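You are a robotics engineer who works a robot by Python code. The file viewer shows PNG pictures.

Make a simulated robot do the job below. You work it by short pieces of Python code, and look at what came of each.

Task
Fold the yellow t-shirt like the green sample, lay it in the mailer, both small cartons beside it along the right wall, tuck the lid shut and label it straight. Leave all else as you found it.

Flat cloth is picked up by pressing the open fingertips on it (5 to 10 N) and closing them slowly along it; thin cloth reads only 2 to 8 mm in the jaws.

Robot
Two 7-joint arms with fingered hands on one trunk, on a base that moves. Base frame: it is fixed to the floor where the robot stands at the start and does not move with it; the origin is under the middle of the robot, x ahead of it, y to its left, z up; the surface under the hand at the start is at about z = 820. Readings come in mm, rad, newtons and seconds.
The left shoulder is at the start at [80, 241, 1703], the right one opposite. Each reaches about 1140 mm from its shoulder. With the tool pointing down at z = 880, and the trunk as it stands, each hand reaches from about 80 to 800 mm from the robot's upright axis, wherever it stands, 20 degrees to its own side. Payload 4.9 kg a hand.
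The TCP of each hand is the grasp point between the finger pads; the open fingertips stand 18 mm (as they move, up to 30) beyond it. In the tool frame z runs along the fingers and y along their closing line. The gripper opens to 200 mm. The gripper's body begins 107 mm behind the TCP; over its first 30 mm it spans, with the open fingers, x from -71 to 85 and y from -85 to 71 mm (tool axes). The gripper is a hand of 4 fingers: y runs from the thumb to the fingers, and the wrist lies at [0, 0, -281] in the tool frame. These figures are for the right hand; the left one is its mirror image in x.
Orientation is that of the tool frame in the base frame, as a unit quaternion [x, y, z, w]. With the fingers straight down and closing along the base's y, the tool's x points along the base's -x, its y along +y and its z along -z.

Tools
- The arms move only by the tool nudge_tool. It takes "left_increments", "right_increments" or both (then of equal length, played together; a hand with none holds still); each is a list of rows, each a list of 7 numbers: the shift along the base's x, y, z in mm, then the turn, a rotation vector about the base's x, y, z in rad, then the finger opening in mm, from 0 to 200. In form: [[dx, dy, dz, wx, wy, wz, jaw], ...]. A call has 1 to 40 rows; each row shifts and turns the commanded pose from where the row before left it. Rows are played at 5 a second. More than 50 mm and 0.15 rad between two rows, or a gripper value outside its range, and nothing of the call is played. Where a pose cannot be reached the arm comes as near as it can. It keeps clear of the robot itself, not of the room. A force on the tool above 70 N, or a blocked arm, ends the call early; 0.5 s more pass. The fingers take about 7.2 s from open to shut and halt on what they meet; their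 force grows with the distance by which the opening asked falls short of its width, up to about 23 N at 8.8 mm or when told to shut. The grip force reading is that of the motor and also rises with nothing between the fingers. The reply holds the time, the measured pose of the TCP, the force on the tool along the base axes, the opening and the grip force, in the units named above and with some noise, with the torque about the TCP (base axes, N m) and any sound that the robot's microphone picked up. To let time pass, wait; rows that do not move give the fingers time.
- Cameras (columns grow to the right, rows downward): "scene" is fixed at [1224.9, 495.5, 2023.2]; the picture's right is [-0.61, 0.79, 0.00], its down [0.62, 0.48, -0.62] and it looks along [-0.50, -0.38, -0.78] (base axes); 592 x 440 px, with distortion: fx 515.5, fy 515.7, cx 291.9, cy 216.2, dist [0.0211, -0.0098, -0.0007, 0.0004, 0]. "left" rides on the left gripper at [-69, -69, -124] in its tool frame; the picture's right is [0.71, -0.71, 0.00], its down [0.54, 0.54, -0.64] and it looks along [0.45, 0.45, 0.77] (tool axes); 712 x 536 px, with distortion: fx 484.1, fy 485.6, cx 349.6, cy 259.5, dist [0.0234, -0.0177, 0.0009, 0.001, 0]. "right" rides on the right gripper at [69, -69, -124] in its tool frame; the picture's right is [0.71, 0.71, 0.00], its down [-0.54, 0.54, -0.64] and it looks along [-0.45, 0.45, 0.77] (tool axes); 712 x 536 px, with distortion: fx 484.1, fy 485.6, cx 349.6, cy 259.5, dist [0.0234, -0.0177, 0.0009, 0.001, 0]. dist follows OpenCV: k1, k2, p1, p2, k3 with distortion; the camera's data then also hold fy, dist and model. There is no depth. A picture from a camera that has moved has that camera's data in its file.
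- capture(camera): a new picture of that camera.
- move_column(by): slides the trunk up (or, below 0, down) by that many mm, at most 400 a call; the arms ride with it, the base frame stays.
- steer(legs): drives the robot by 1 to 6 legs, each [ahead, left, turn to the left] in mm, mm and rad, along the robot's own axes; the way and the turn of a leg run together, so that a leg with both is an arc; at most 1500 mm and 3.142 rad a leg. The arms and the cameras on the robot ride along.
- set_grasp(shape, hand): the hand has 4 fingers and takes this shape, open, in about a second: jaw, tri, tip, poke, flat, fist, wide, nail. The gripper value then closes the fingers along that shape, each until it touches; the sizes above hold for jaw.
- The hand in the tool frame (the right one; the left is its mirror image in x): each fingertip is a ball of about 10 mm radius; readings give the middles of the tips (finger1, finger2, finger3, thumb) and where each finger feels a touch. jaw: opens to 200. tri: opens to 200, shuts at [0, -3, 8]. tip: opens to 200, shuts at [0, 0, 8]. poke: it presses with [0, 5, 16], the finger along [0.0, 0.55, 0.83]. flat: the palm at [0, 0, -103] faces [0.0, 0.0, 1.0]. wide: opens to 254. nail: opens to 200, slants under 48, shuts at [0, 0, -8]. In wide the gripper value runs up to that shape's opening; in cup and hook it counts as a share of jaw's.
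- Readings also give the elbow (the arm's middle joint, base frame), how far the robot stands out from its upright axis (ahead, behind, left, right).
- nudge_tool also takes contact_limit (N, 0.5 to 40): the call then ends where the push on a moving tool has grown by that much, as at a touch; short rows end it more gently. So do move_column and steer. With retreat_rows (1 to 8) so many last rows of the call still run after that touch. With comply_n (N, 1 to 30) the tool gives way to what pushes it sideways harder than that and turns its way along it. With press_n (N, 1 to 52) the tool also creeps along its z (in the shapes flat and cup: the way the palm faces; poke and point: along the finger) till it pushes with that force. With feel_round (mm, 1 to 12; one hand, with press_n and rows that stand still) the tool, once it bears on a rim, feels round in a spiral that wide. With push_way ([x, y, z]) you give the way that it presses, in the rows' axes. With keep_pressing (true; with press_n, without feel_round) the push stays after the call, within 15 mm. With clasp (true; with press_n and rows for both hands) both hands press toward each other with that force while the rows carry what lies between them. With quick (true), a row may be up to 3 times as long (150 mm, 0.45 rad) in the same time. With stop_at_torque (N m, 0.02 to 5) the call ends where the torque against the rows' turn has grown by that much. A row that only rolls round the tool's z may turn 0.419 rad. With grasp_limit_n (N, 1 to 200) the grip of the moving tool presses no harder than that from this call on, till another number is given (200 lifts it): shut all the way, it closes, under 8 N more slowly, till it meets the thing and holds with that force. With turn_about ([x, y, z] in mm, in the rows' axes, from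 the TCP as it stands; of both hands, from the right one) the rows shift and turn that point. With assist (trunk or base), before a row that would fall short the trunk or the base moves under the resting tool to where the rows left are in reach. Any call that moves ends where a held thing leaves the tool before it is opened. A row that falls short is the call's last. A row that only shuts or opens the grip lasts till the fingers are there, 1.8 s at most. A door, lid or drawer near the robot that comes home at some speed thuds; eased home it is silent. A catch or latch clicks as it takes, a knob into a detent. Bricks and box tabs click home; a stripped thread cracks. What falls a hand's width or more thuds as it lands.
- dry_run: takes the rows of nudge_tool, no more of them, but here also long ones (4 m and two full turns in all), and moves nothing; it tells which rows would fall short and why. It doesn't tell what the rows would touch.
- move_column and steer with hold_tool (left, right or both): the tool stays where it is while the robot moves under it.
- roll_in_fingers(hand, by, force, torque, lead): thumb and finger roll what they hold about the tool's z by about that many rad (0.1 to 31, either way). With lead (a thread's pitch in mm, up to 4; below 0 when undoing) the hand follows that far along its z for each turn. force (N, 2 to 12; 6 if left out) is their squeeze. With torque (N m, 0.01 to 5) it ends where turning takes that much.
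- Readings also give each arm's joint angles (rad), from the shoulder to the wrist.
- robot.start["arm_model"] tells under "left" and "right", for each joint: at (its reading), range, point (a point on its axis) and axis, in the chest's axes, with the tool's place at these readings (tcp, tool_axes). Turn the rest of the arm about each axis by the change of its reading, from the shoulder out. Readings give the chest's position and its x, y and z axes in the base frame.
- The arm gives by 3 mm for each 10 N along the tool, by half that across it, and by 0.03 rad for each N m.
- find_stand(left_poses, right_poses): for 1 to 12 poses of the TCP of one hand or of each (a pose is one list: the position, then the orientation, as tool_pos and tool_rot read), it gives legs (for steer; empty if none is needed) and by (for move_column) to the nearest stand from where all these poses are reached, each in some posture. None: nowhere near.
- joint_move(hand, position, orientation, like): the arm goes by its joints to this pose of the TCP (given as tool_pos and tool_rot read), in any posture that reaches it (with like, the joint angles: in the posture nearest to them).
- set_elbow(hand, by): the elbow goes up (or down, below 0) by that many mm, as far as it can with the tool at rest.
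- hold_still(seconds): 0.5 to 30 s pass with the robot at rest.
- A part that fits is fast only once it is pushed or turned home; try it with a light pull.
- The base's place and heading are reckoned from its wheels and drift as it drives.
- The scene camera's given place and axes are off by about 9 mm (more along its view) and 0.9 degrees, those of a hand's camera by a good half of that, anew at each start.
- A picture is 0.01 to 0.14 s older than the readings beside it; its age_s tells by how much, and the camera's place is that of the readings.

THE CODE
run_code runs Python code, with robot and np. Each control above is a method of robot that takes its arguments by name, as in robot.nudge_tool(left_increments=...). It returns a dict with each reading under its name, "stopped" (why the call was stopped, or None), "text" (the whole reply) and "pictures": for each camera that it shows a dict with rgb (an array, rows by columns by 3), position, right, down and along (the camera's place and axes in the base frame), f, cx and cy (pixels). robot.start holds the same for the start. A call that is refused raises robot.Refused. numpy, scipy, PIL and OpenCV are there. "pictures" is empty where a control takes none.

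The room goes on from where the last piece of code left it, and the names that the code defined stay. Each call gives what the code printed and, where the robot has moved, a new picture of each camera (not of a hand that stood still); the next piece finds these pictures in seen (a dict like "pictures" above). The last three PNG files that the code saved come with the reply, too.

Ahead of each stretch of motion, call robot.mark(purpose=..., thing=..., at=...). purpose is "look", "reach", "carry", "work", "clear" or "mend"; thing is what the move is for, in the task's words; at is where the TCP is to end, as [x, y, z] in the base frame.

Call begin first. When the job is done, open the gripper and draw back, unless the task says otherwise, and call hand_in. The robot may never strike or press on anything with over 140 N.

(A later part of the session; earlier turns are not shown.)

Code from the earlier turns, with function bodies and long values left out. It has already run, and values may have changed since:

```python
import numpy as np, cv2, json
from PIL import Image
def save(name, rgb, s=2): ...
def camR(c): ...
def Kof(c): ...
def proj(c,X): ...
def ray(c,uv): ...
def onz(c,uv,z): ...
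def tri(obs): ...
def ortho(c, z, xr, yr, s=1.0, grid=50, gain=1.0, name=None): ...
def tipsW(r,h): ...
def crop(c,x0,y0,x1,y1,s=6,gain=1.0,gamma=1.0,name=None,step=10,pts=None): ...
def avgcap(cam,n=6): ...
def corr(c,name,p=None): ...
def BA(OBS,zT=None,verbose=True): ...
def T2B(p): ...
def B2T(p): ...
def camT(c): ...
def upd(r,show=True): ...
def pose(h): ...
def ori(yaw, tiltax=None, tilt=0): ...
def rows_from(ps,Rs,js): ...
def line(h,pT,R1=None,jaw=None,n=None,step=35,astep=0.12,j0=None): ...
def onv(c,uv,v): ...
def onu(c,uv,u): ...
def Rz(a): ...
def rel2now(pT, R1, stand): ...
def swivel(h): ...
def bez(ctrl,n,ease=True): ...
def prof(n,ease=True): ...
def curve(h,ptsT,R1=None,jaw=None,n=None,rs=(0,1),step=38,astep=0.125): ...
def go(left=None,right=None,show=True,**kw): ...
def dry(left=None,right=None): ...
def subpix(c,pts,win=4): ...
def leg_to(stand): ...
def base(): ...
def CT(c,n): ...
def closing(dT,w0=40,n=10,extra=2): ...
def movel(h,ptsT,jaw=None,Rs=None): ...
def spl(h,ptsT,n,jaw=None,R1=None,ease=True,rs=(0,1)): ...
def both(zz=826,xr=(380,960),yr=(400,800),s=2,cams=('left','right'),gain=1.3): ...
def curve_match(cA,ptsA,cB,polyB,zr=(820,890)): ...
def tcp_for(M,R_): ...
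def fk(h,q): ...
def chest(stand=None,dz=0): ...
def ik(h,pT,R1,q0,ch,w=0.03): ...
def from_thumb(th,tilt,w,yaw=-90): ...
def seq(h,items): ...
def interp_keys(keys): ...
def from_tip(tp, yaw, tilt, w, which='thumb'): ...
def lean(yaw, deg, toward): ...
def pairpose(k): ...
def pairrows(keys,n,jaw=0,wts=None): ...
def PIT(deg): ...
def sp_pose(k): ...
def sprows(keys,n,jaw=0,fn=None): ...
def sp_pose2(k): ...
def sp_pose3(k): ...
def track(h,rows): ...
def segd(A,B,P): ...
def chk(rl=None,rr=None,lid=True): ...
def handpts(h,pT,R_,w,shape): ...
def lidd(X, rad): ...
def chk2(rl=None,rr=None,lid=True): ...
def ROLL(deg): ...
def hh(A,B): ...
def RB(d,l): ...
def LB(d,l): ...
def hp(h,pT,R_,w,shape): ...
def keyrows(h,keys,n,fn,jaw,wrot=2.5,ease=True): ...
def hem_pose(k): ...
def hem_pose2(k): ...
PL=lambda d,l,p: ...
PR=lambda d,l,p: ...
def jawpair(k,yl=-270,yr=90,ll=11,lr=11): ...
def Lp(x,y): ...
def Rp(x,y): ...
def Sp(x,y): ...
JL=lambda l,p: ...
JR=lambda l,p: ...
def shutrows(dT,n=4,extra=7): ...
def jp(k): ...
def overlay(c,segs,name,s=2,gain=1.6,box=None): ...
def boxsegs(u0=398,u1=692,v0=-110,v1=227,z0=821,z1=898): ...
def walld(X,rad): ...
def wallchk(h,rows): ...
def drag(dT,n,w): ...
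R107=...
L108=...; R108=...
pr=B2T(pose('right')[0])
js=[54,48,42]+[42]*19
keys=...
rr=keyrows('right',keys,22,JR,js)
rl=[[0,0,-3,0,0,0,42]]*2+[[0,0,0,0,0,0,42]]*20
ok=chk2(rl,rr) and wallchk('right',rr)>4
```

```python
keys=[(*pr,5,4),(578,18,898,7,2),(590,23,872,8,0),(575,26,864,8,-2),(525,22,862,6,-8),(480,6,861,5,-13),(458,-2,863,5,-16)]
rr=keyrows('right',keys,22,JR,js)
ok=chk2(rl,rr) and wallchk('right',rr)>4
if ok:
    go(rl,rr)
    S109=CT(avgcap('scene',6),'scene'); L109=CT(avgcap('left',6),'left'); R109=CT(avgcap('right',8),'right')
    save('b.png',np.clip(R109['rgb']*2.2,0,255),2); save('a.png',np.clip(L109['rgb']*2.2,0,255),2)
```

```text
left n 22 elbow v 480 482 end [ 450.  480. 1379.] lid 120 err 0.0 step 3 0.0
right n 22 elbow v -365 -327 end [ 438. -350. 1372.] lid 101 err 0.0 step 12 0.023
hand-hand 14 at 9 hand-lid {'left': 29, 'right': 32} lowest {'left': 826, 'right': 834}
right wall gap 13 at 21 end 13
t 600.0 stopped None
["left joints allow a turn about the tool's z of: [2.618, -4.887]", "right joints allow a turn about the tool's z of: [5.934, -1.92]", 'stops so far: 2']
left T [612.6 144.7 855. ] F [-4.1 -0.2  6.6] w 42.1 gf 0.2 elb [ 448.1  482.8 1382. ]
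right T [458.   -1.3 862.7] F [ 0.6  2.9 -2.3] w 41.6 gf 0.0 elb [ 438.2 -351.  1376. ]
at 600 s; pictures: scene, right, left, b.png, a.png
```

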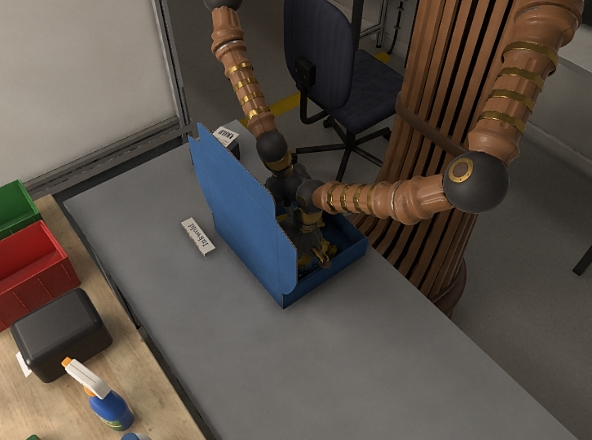

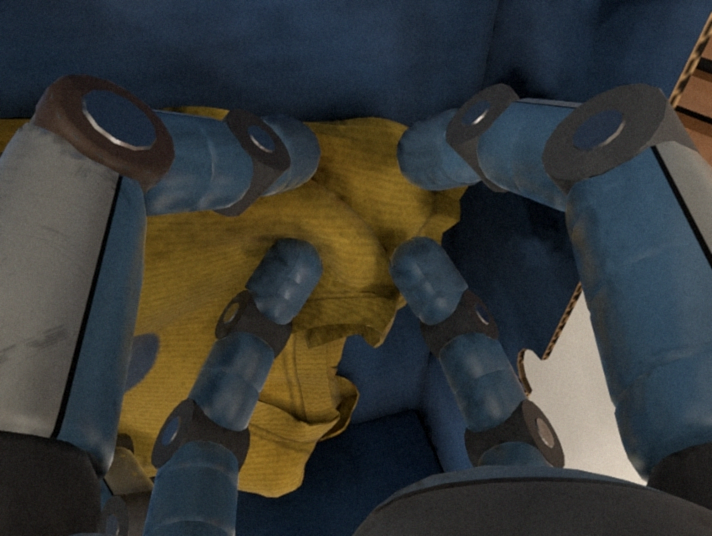

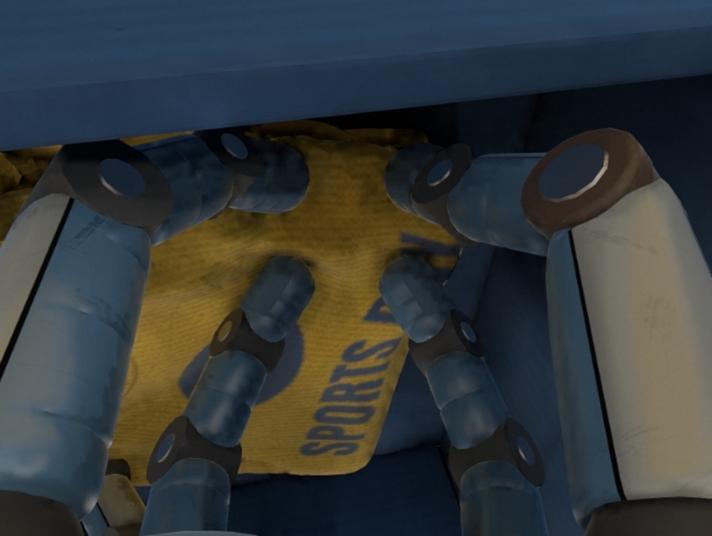

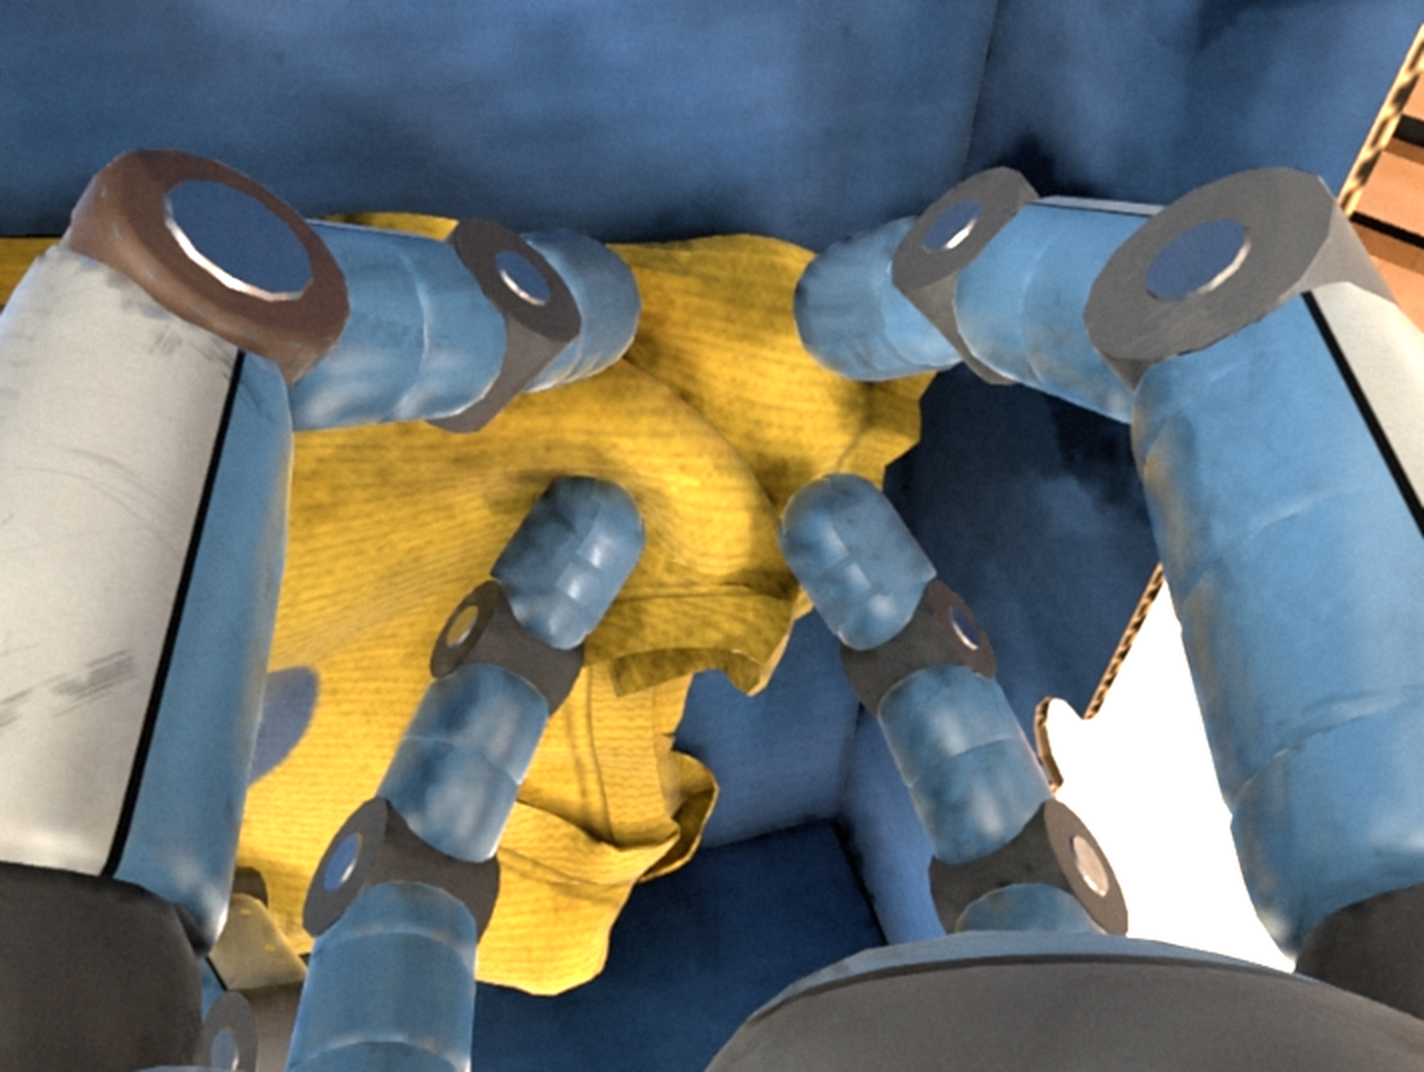

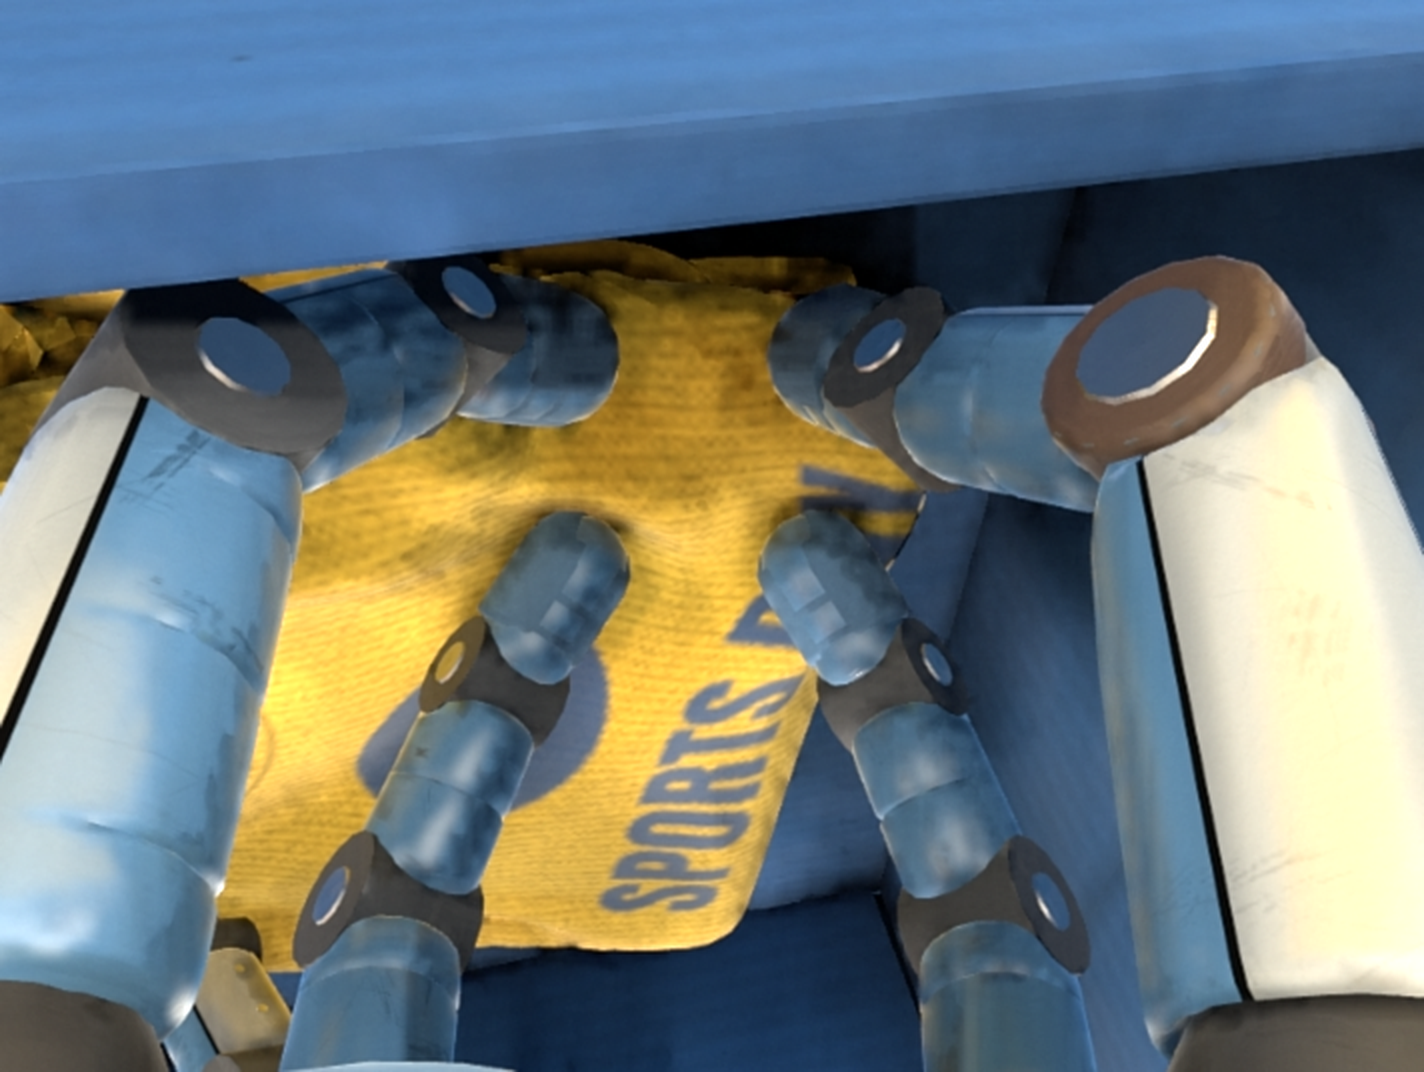

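```python
pl=B2T(pose('left')[0])
keys=[(*pl,5,12),(608,144,866,5,9),(570,143,866,4,2),(520,144,864,3,-7),(480,145,861,2,-13),(460,145,863,2,-16)]
rl=keyrows('left',keys,18,JL,42); rr=[[0,0,-3,0,0,0,42]]*2+[[0,0,0,0,0,0,42]]*16
ok=chk2(rl,rr) and wallchk('left',rl)>4 and wallchk('right',rr)>4
if ok:
    go(rl,rr)
    S110=CT(avgcap('scene',6),'scene'); L110=CT(avgcap('left',6),'left'); R110=CT(avgcap('right',8),'right')
    save('b.png',np.clip(R110['rgb']*2.2,0,255),2); save('a.png',np.clip(L110['rgb']*2.2,0,255),2)
```

```text
left n 18 elbow v 475 482 end [ 451.  477. 1379.] lid 119 err 0.0 step 11 0.034
right n 18 elbow v -347 -346 end [ 439. -346. 1372.] lid 157 err 0.0 step 3 0.0
hand-hand 28 at 17 hand-lid {'left': 29, 'right': 99} lowest {'left': 834, 'right': 829}
left wall gap 11 at 0 end 13
right wall gap 11 at 1 end 11
t 604.4 stopped None
["left joints allow a turn about the tool's z of: [1.92, -4.887]", "right joints allow a turn about the tool's z of: [5.934, -1.92]", 'stops so far: 2']
left T [460.5 145.3 861.5] F [-0.8  0.7  0.6] w 41.1 gf 0.0 elb [ 450.3  478.2 1382. ]
right T [ 4.582e+02 -8.000e-01  8.567e+02] F [-1.3  0.3 -0.7] w 41.3 gf 2.2 elb [ 437.4 -348.1 1373. ]
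at 604 s; pictures: scene, right, left, b.png, a.png
```

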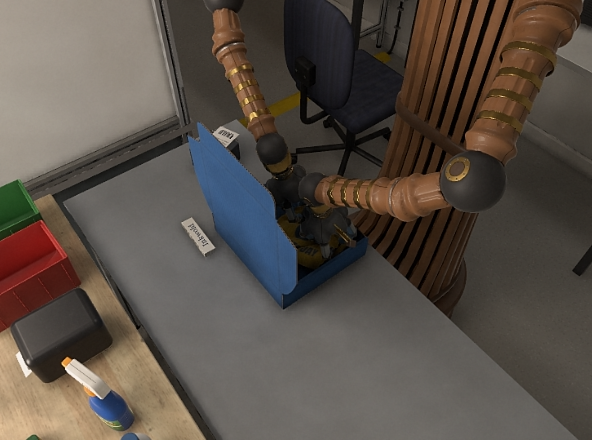

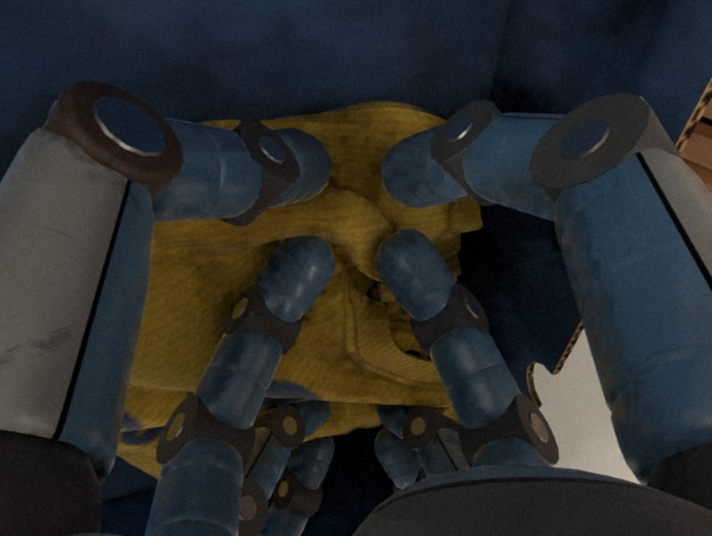

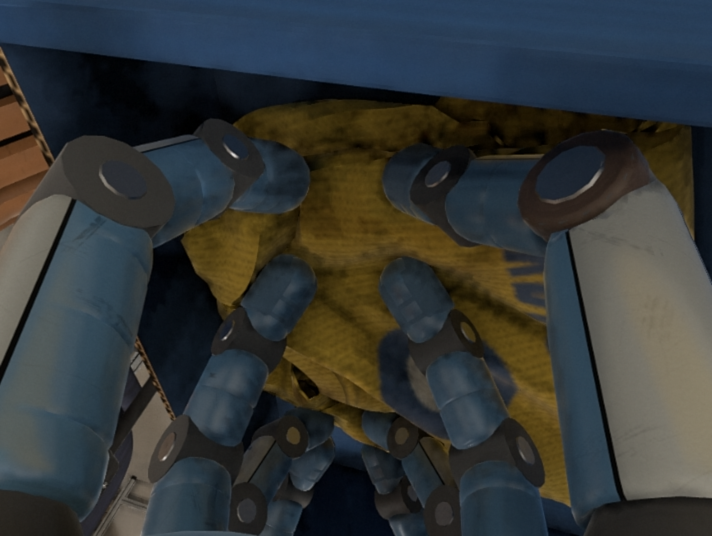

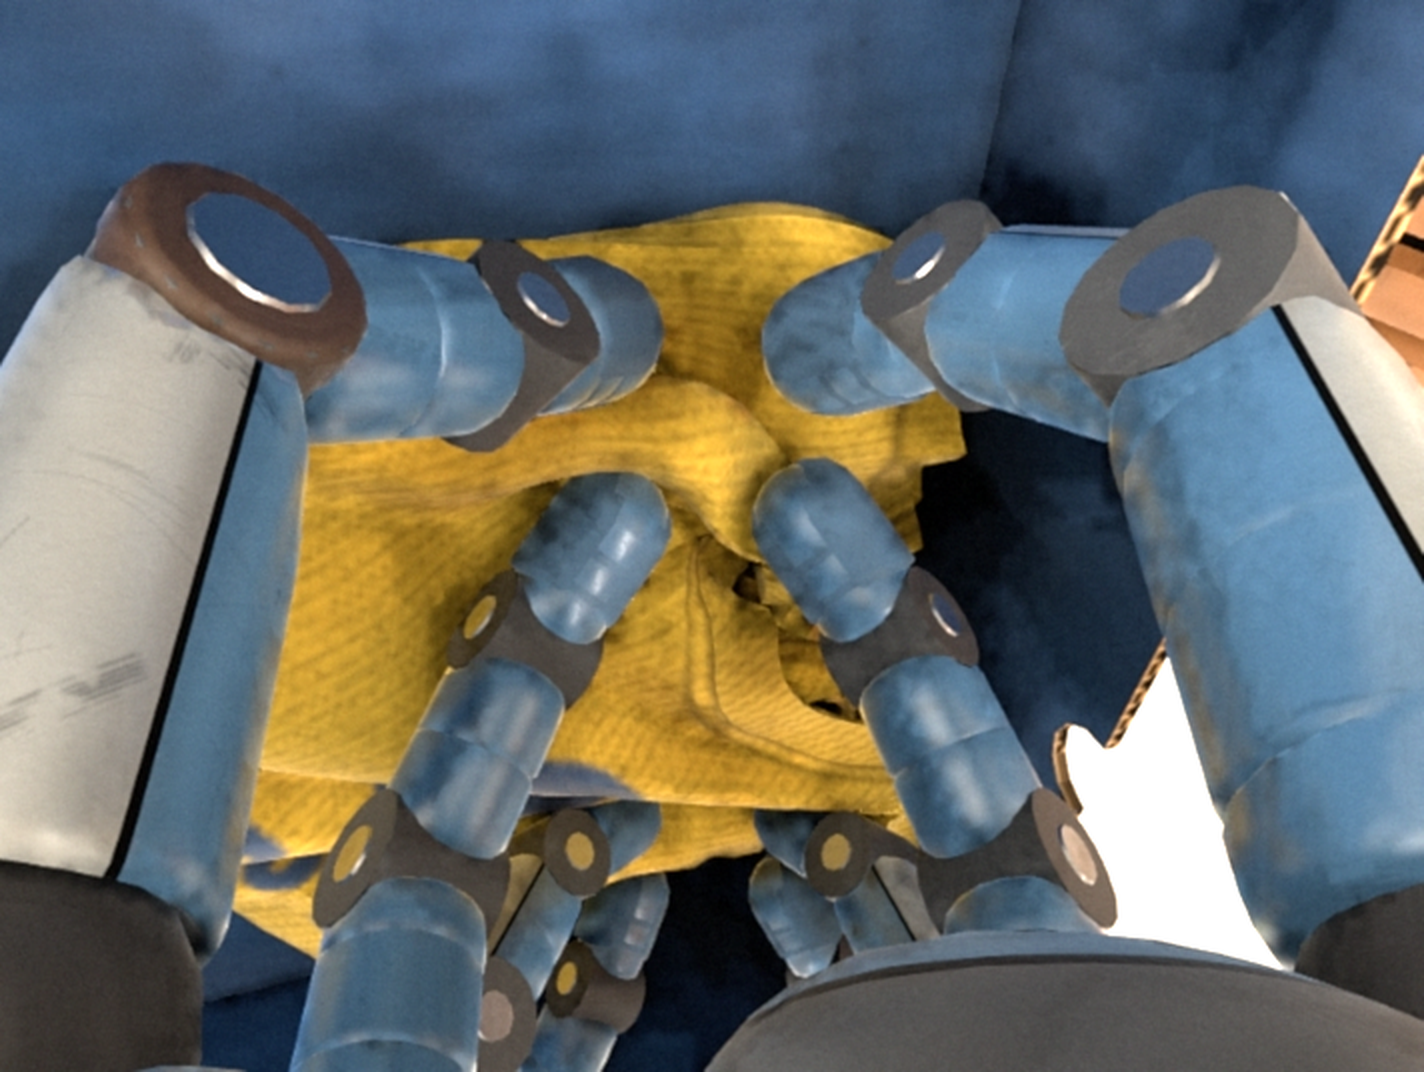

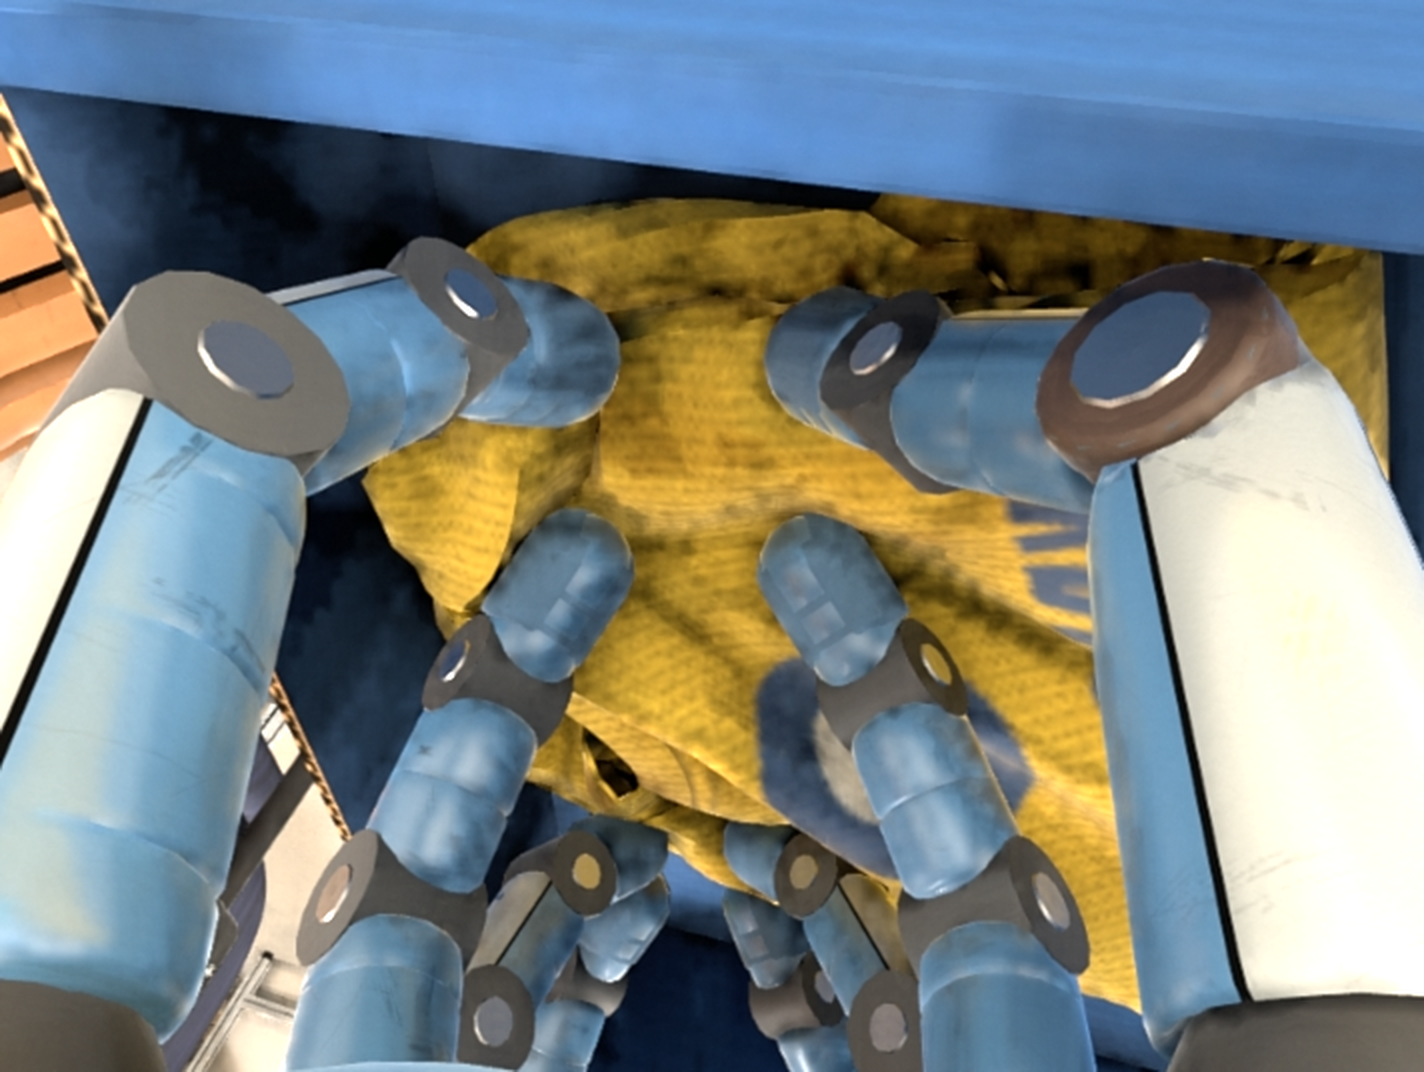

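```python
a=ortho(L110,845,(390,700),(-60,220),s=2.6,grid=20,gain=2.2); b=ortho(R110,845,(390,700),(-60,220),s=2.6,grid=20,gain=2.2)
Image.fromarray(np.hstack([a,b])).save('o.png')
a=ortho(L109,845,(390,700),(-60,220),s=2.6,grid=20,gain=2.2); b=ortho(R109,845,(390,700),(-60,220),s=2.6,grid=20,gain=2.2)
Image.fromarray(np.hstack([a,b])).save('a.png')
crop(S110,270,190,380,300,s=8,gain=2.4,name='c.png',step=20);
```

```text
at 604 s; pictures: o.png, a.png, c.png
```

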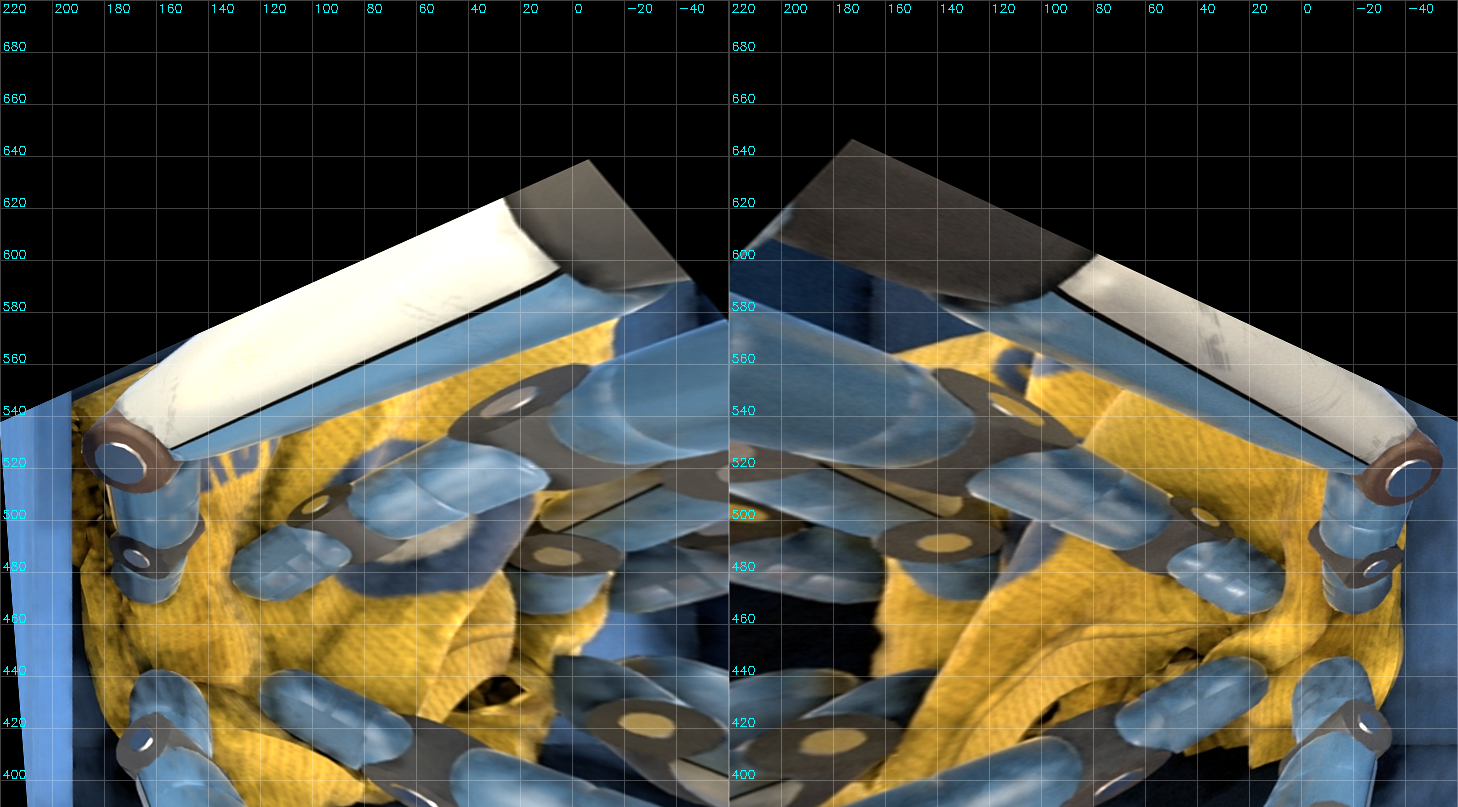

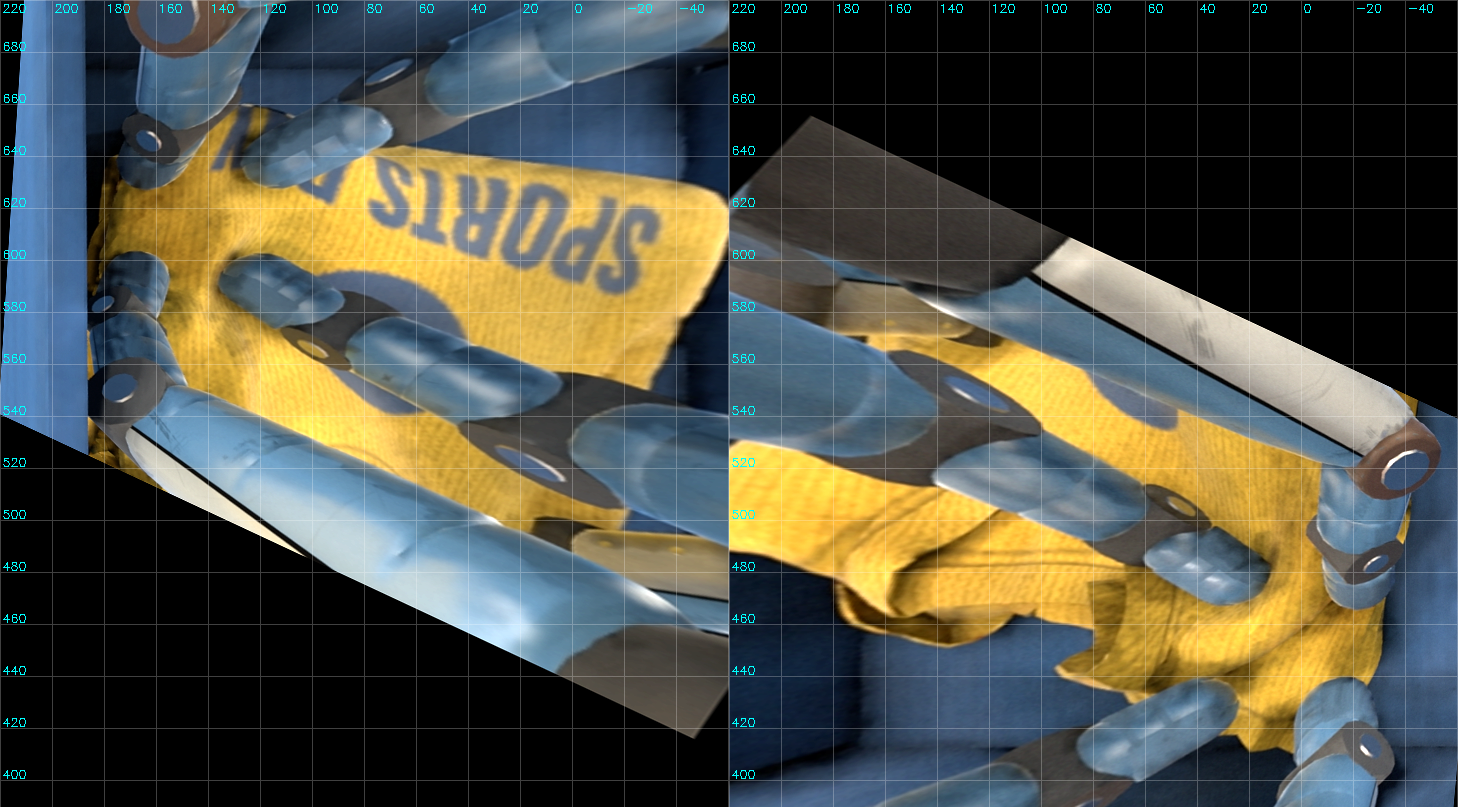

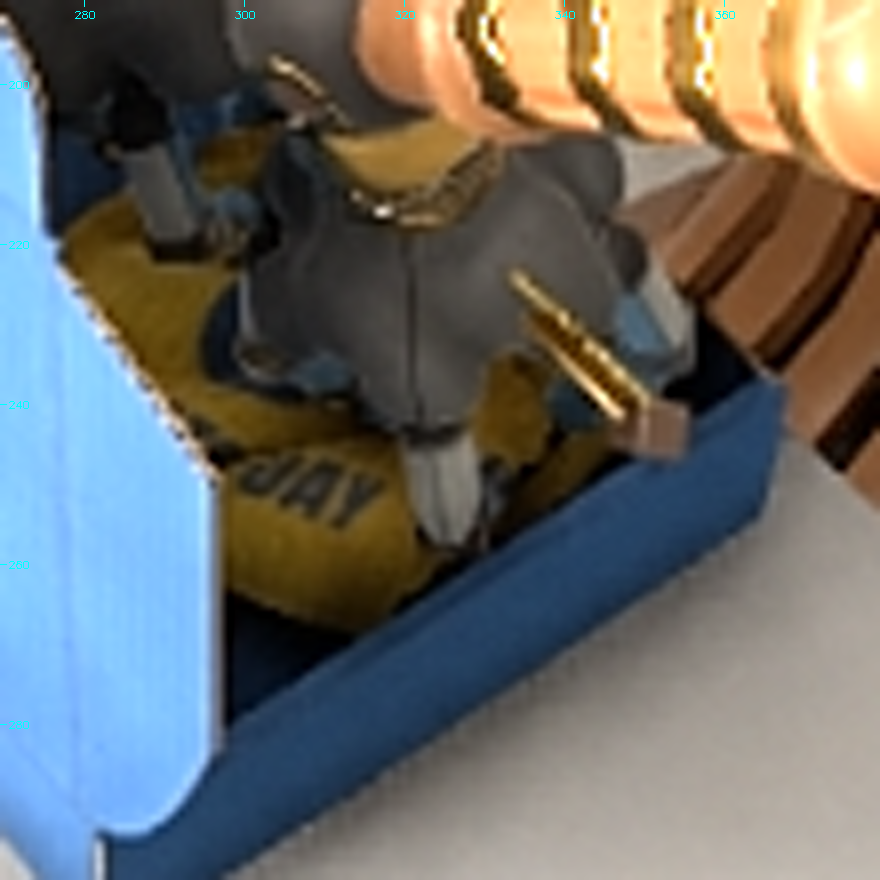

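```python
pl=B2T(pose('left')[0])
keys=[(*pl,2,-16),(480,145,859,2,-13),(520,145,857,2,-6),(578,145,856,2,0)]
rl=keyrows('left',keys,15,JL,42)
ok=chk2(rl,None) and wallchk('left',rl)>4
if ok:
    robot.mark(purpose='mend',thing='folded yellow t-shirt (slide its left side back)',at=list(map(float,T2B((578,145,856)))))
    go(rl,None)
    S111=CT(avgcap('scene',6),'scene'); L111=CT(avgcap('left',6),'left'); R111=CT(avgcap('right',8),'right')
    a=ortho(L111,845,(390,700),(-60,220),s=2.6,grid=20,gain=2.2); b=ortho(R111,845,(390,700),(-60,220),s=2.6,grid=20,gain=2.2)
    Image.fromarray(np.hstack([a,b])).save('o.png')
    save('b.png',np.clip(R111['rgb']*2.2,0,255),1.5); save('a.png',np.clip(L111['rgb']*2.2,0,255),1.5)
```

```text
left n 15 elbow v 461 475 end [ 467.  461. 1393.] lid 113 err 0.0 step 9 0.028
hand-hand 27 at 0 hand-lid {'left': 44, 'right': 98} lowest {'left': 833, 'right': 829}
left wall gap 12 at 0 end 12
t 608.0 stopped None
["left joints allow a turn about the tool's z of: [2.094, -4.887]", 'stops so far: 2']
left T [577.1 144.6 855.7] F [-3.5  0.1  1.6] w 42.1 gf 0.2 elb [ 464.1  464.1 1393. ]
right T [ 4.582e+02 -8.000e-01  8.569e+02] F [-1.4  0.7 -0.9] w 39.5 gf 0.7 elb [ 437.4 -348.1 1372. ]
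at 608 s; pictures: scene, left, o.png, b.png, a.png
```

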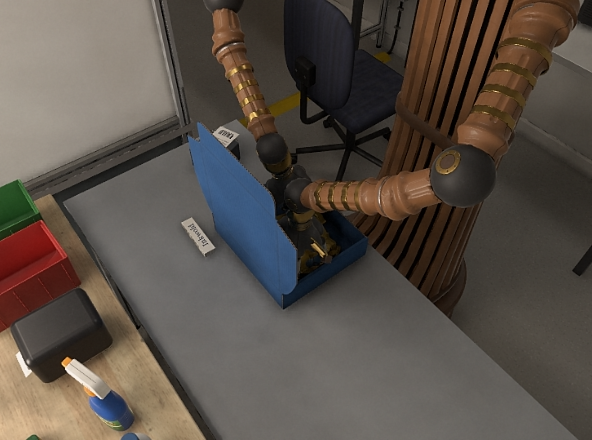

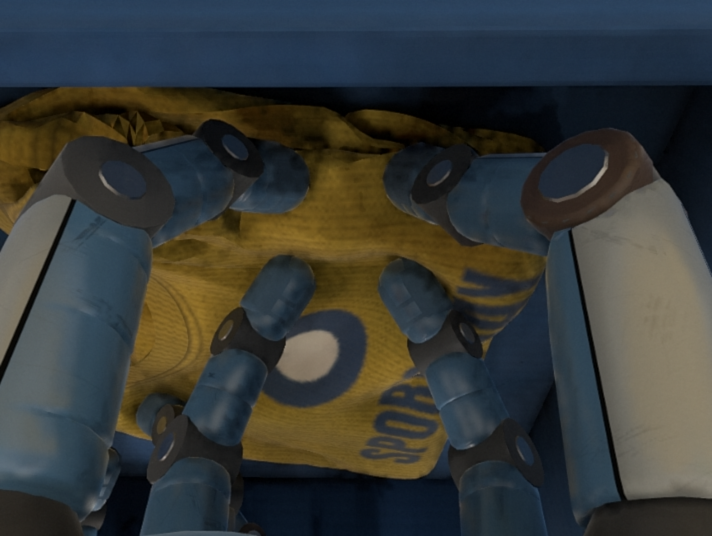

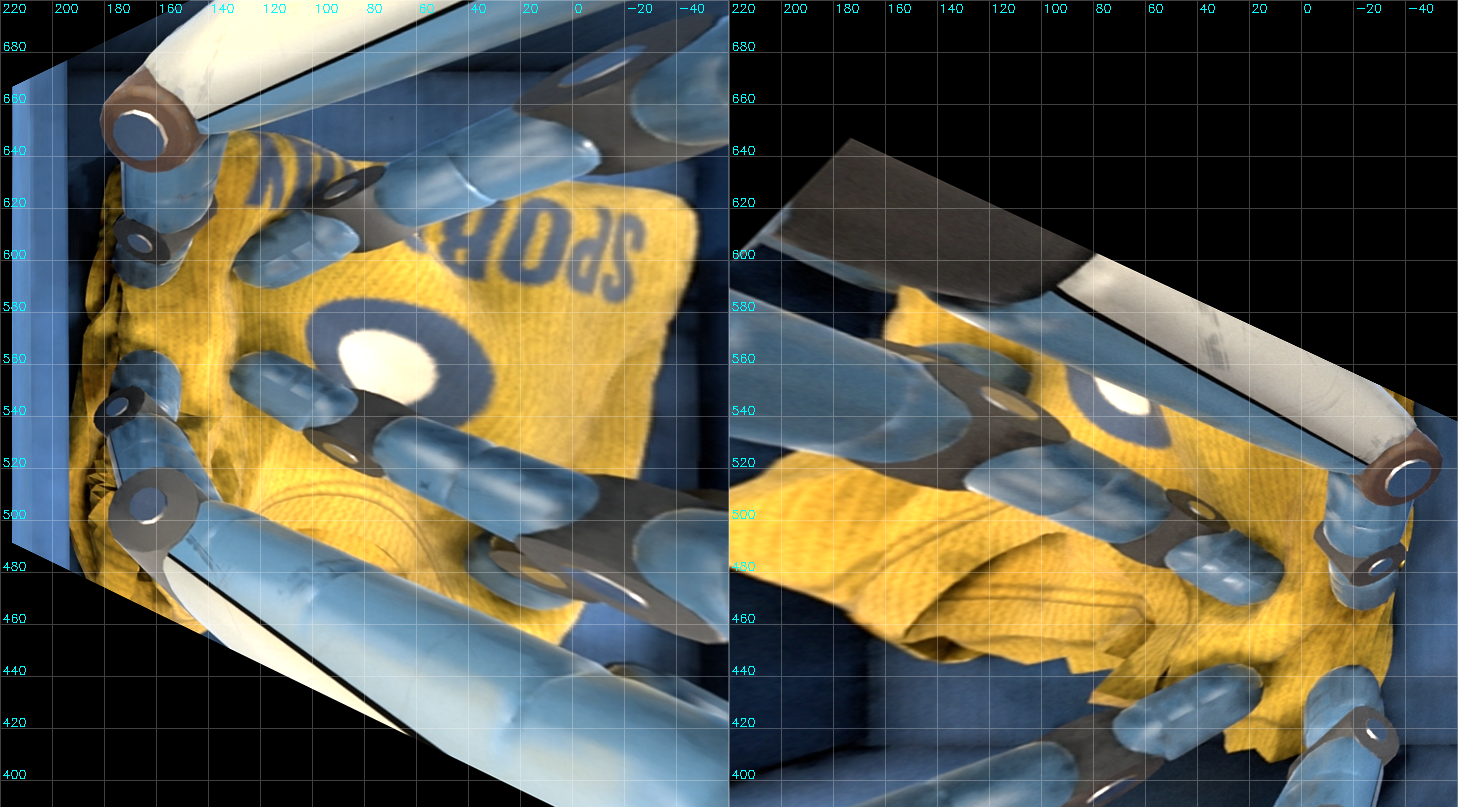

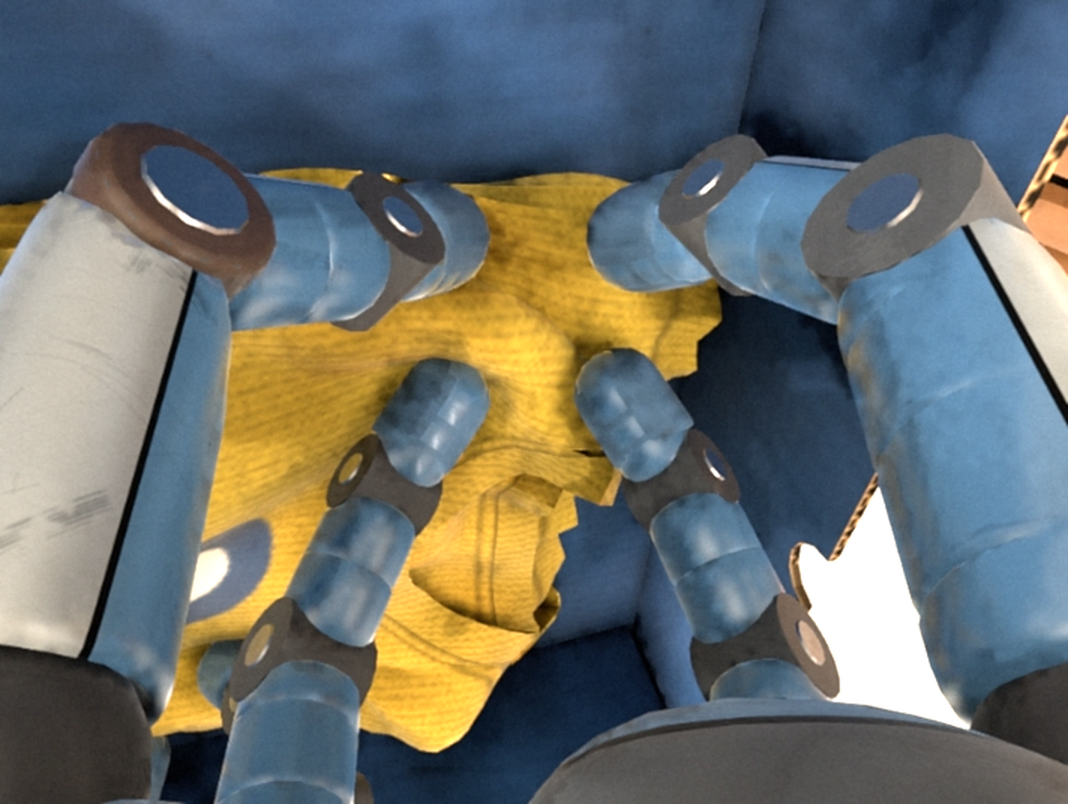

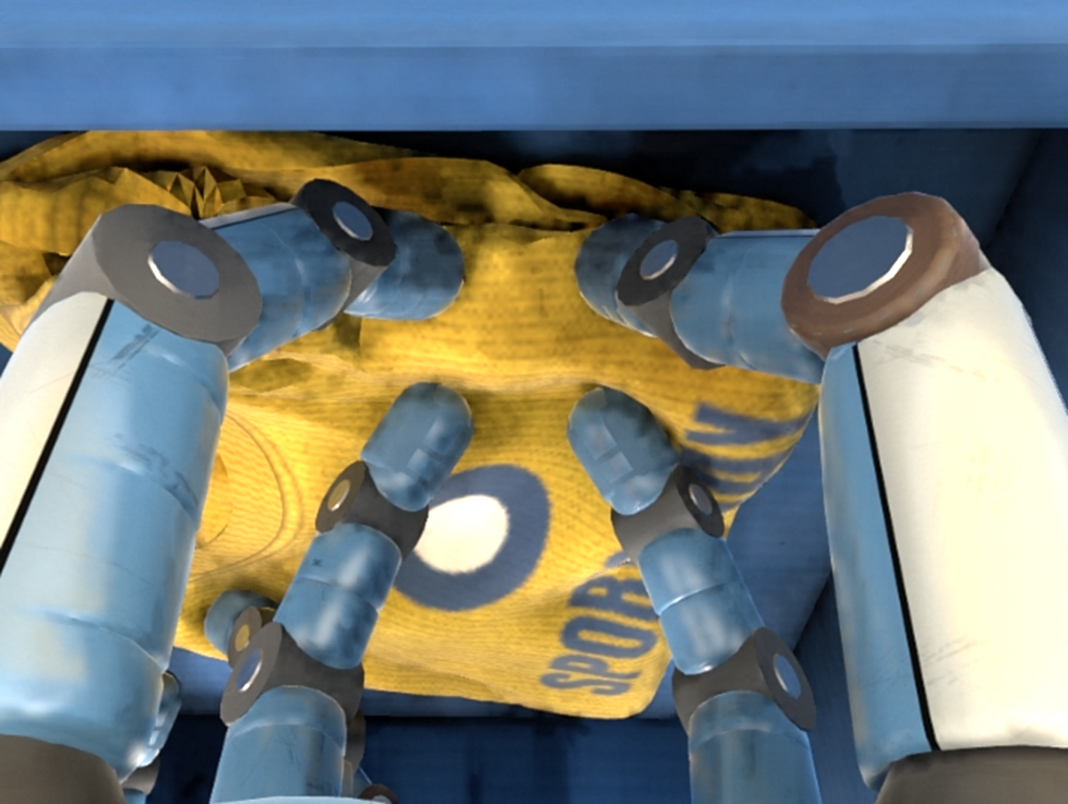

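```python
pr=B2T(pose('right')[0])
keys=[(*pr,5,-16),(461,-1,885,5,-14),(500,0,897,5,-7),(545,2,885,5,0),(550,2,856,5,2)]
rr=keyrows('right',keys,11,JR,42); rl=[[0,0,0,0,0,0,42]]*11
rr+=[[0,0,0,0,0,0,42]]+drag((36,4,0),7,42); rl+=[[0,0,0,0,0,0,42]]+drag((14,0,0),7,42)
ok=chk2(rl,rr) and wallchk('left',rl)>4 and wallchk('right',rr)>4
if ok:
    robot.mark(purpose='mend',thing='folded yellow t-shirt (square it in the mailer)',at=list(map(float,T2B((586,6,856)))))
    go(rl,rr)
    S112=CT(avgcap('scene',6),'scene'); L112=CT(avgcap('left',6),'left'); R112=CT(avgcap('right',8),'right')
    a=ortho(L112,845,(390,700),(-60,220),s=2.6,grid=20,gain=2.2); b=ortho(R112,845,(390,700),(-60,220),s=2.6,grid=20,gain=2.2)
    Image.fromarray(np.hstack([a,b])).save('o.png')
    crop(S112,270,170,380,300,s=8,gain=2.4,name='c.png',step=20);
```

```text
left n 19 elbow v 457 462 end [ 468.  457. 1391.] lid 99 err 0.0 step 3 0.0
right n 19 elbow v -362 -329 end [ 456. -329. 1383.] lid 114 err 0.0 step 18 0.049
hand-hand 20 at 18 hand-lid {'left': 30, 'right': 41} lowest {'left': 835, 'right': 833}
left wall gap 13 at 0 end 13
right wall gap 13 at 0 end 43
t 608.8 stopped stopped in row 3 (right hand): the held thing left the tool; the commanded pose is now the measured one
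["left joints allow a turn about the tool's z of: [2.094, -4.887]", "right joints allow a turn about the tool's z of: [5.934, -1.92]", 'stops so far: 2', 'stopped in row 3 (right hand): the held thing left the tool; the commanded pose is now the measured one']
left T [577.2 144.5 855.7] F [-3.3  0.1  1.5] w 41.9 gf 0.1 elb [ 464.1  464.1 1393. ]
right T [461.3  -1.9 884.6] F [-2.4  2.  -3. ] w 40.8 gf 0.1 elb [ 441.5 -360.5 1389. ]
at 609 s; pictures: scene, right, o.png, c.png
```

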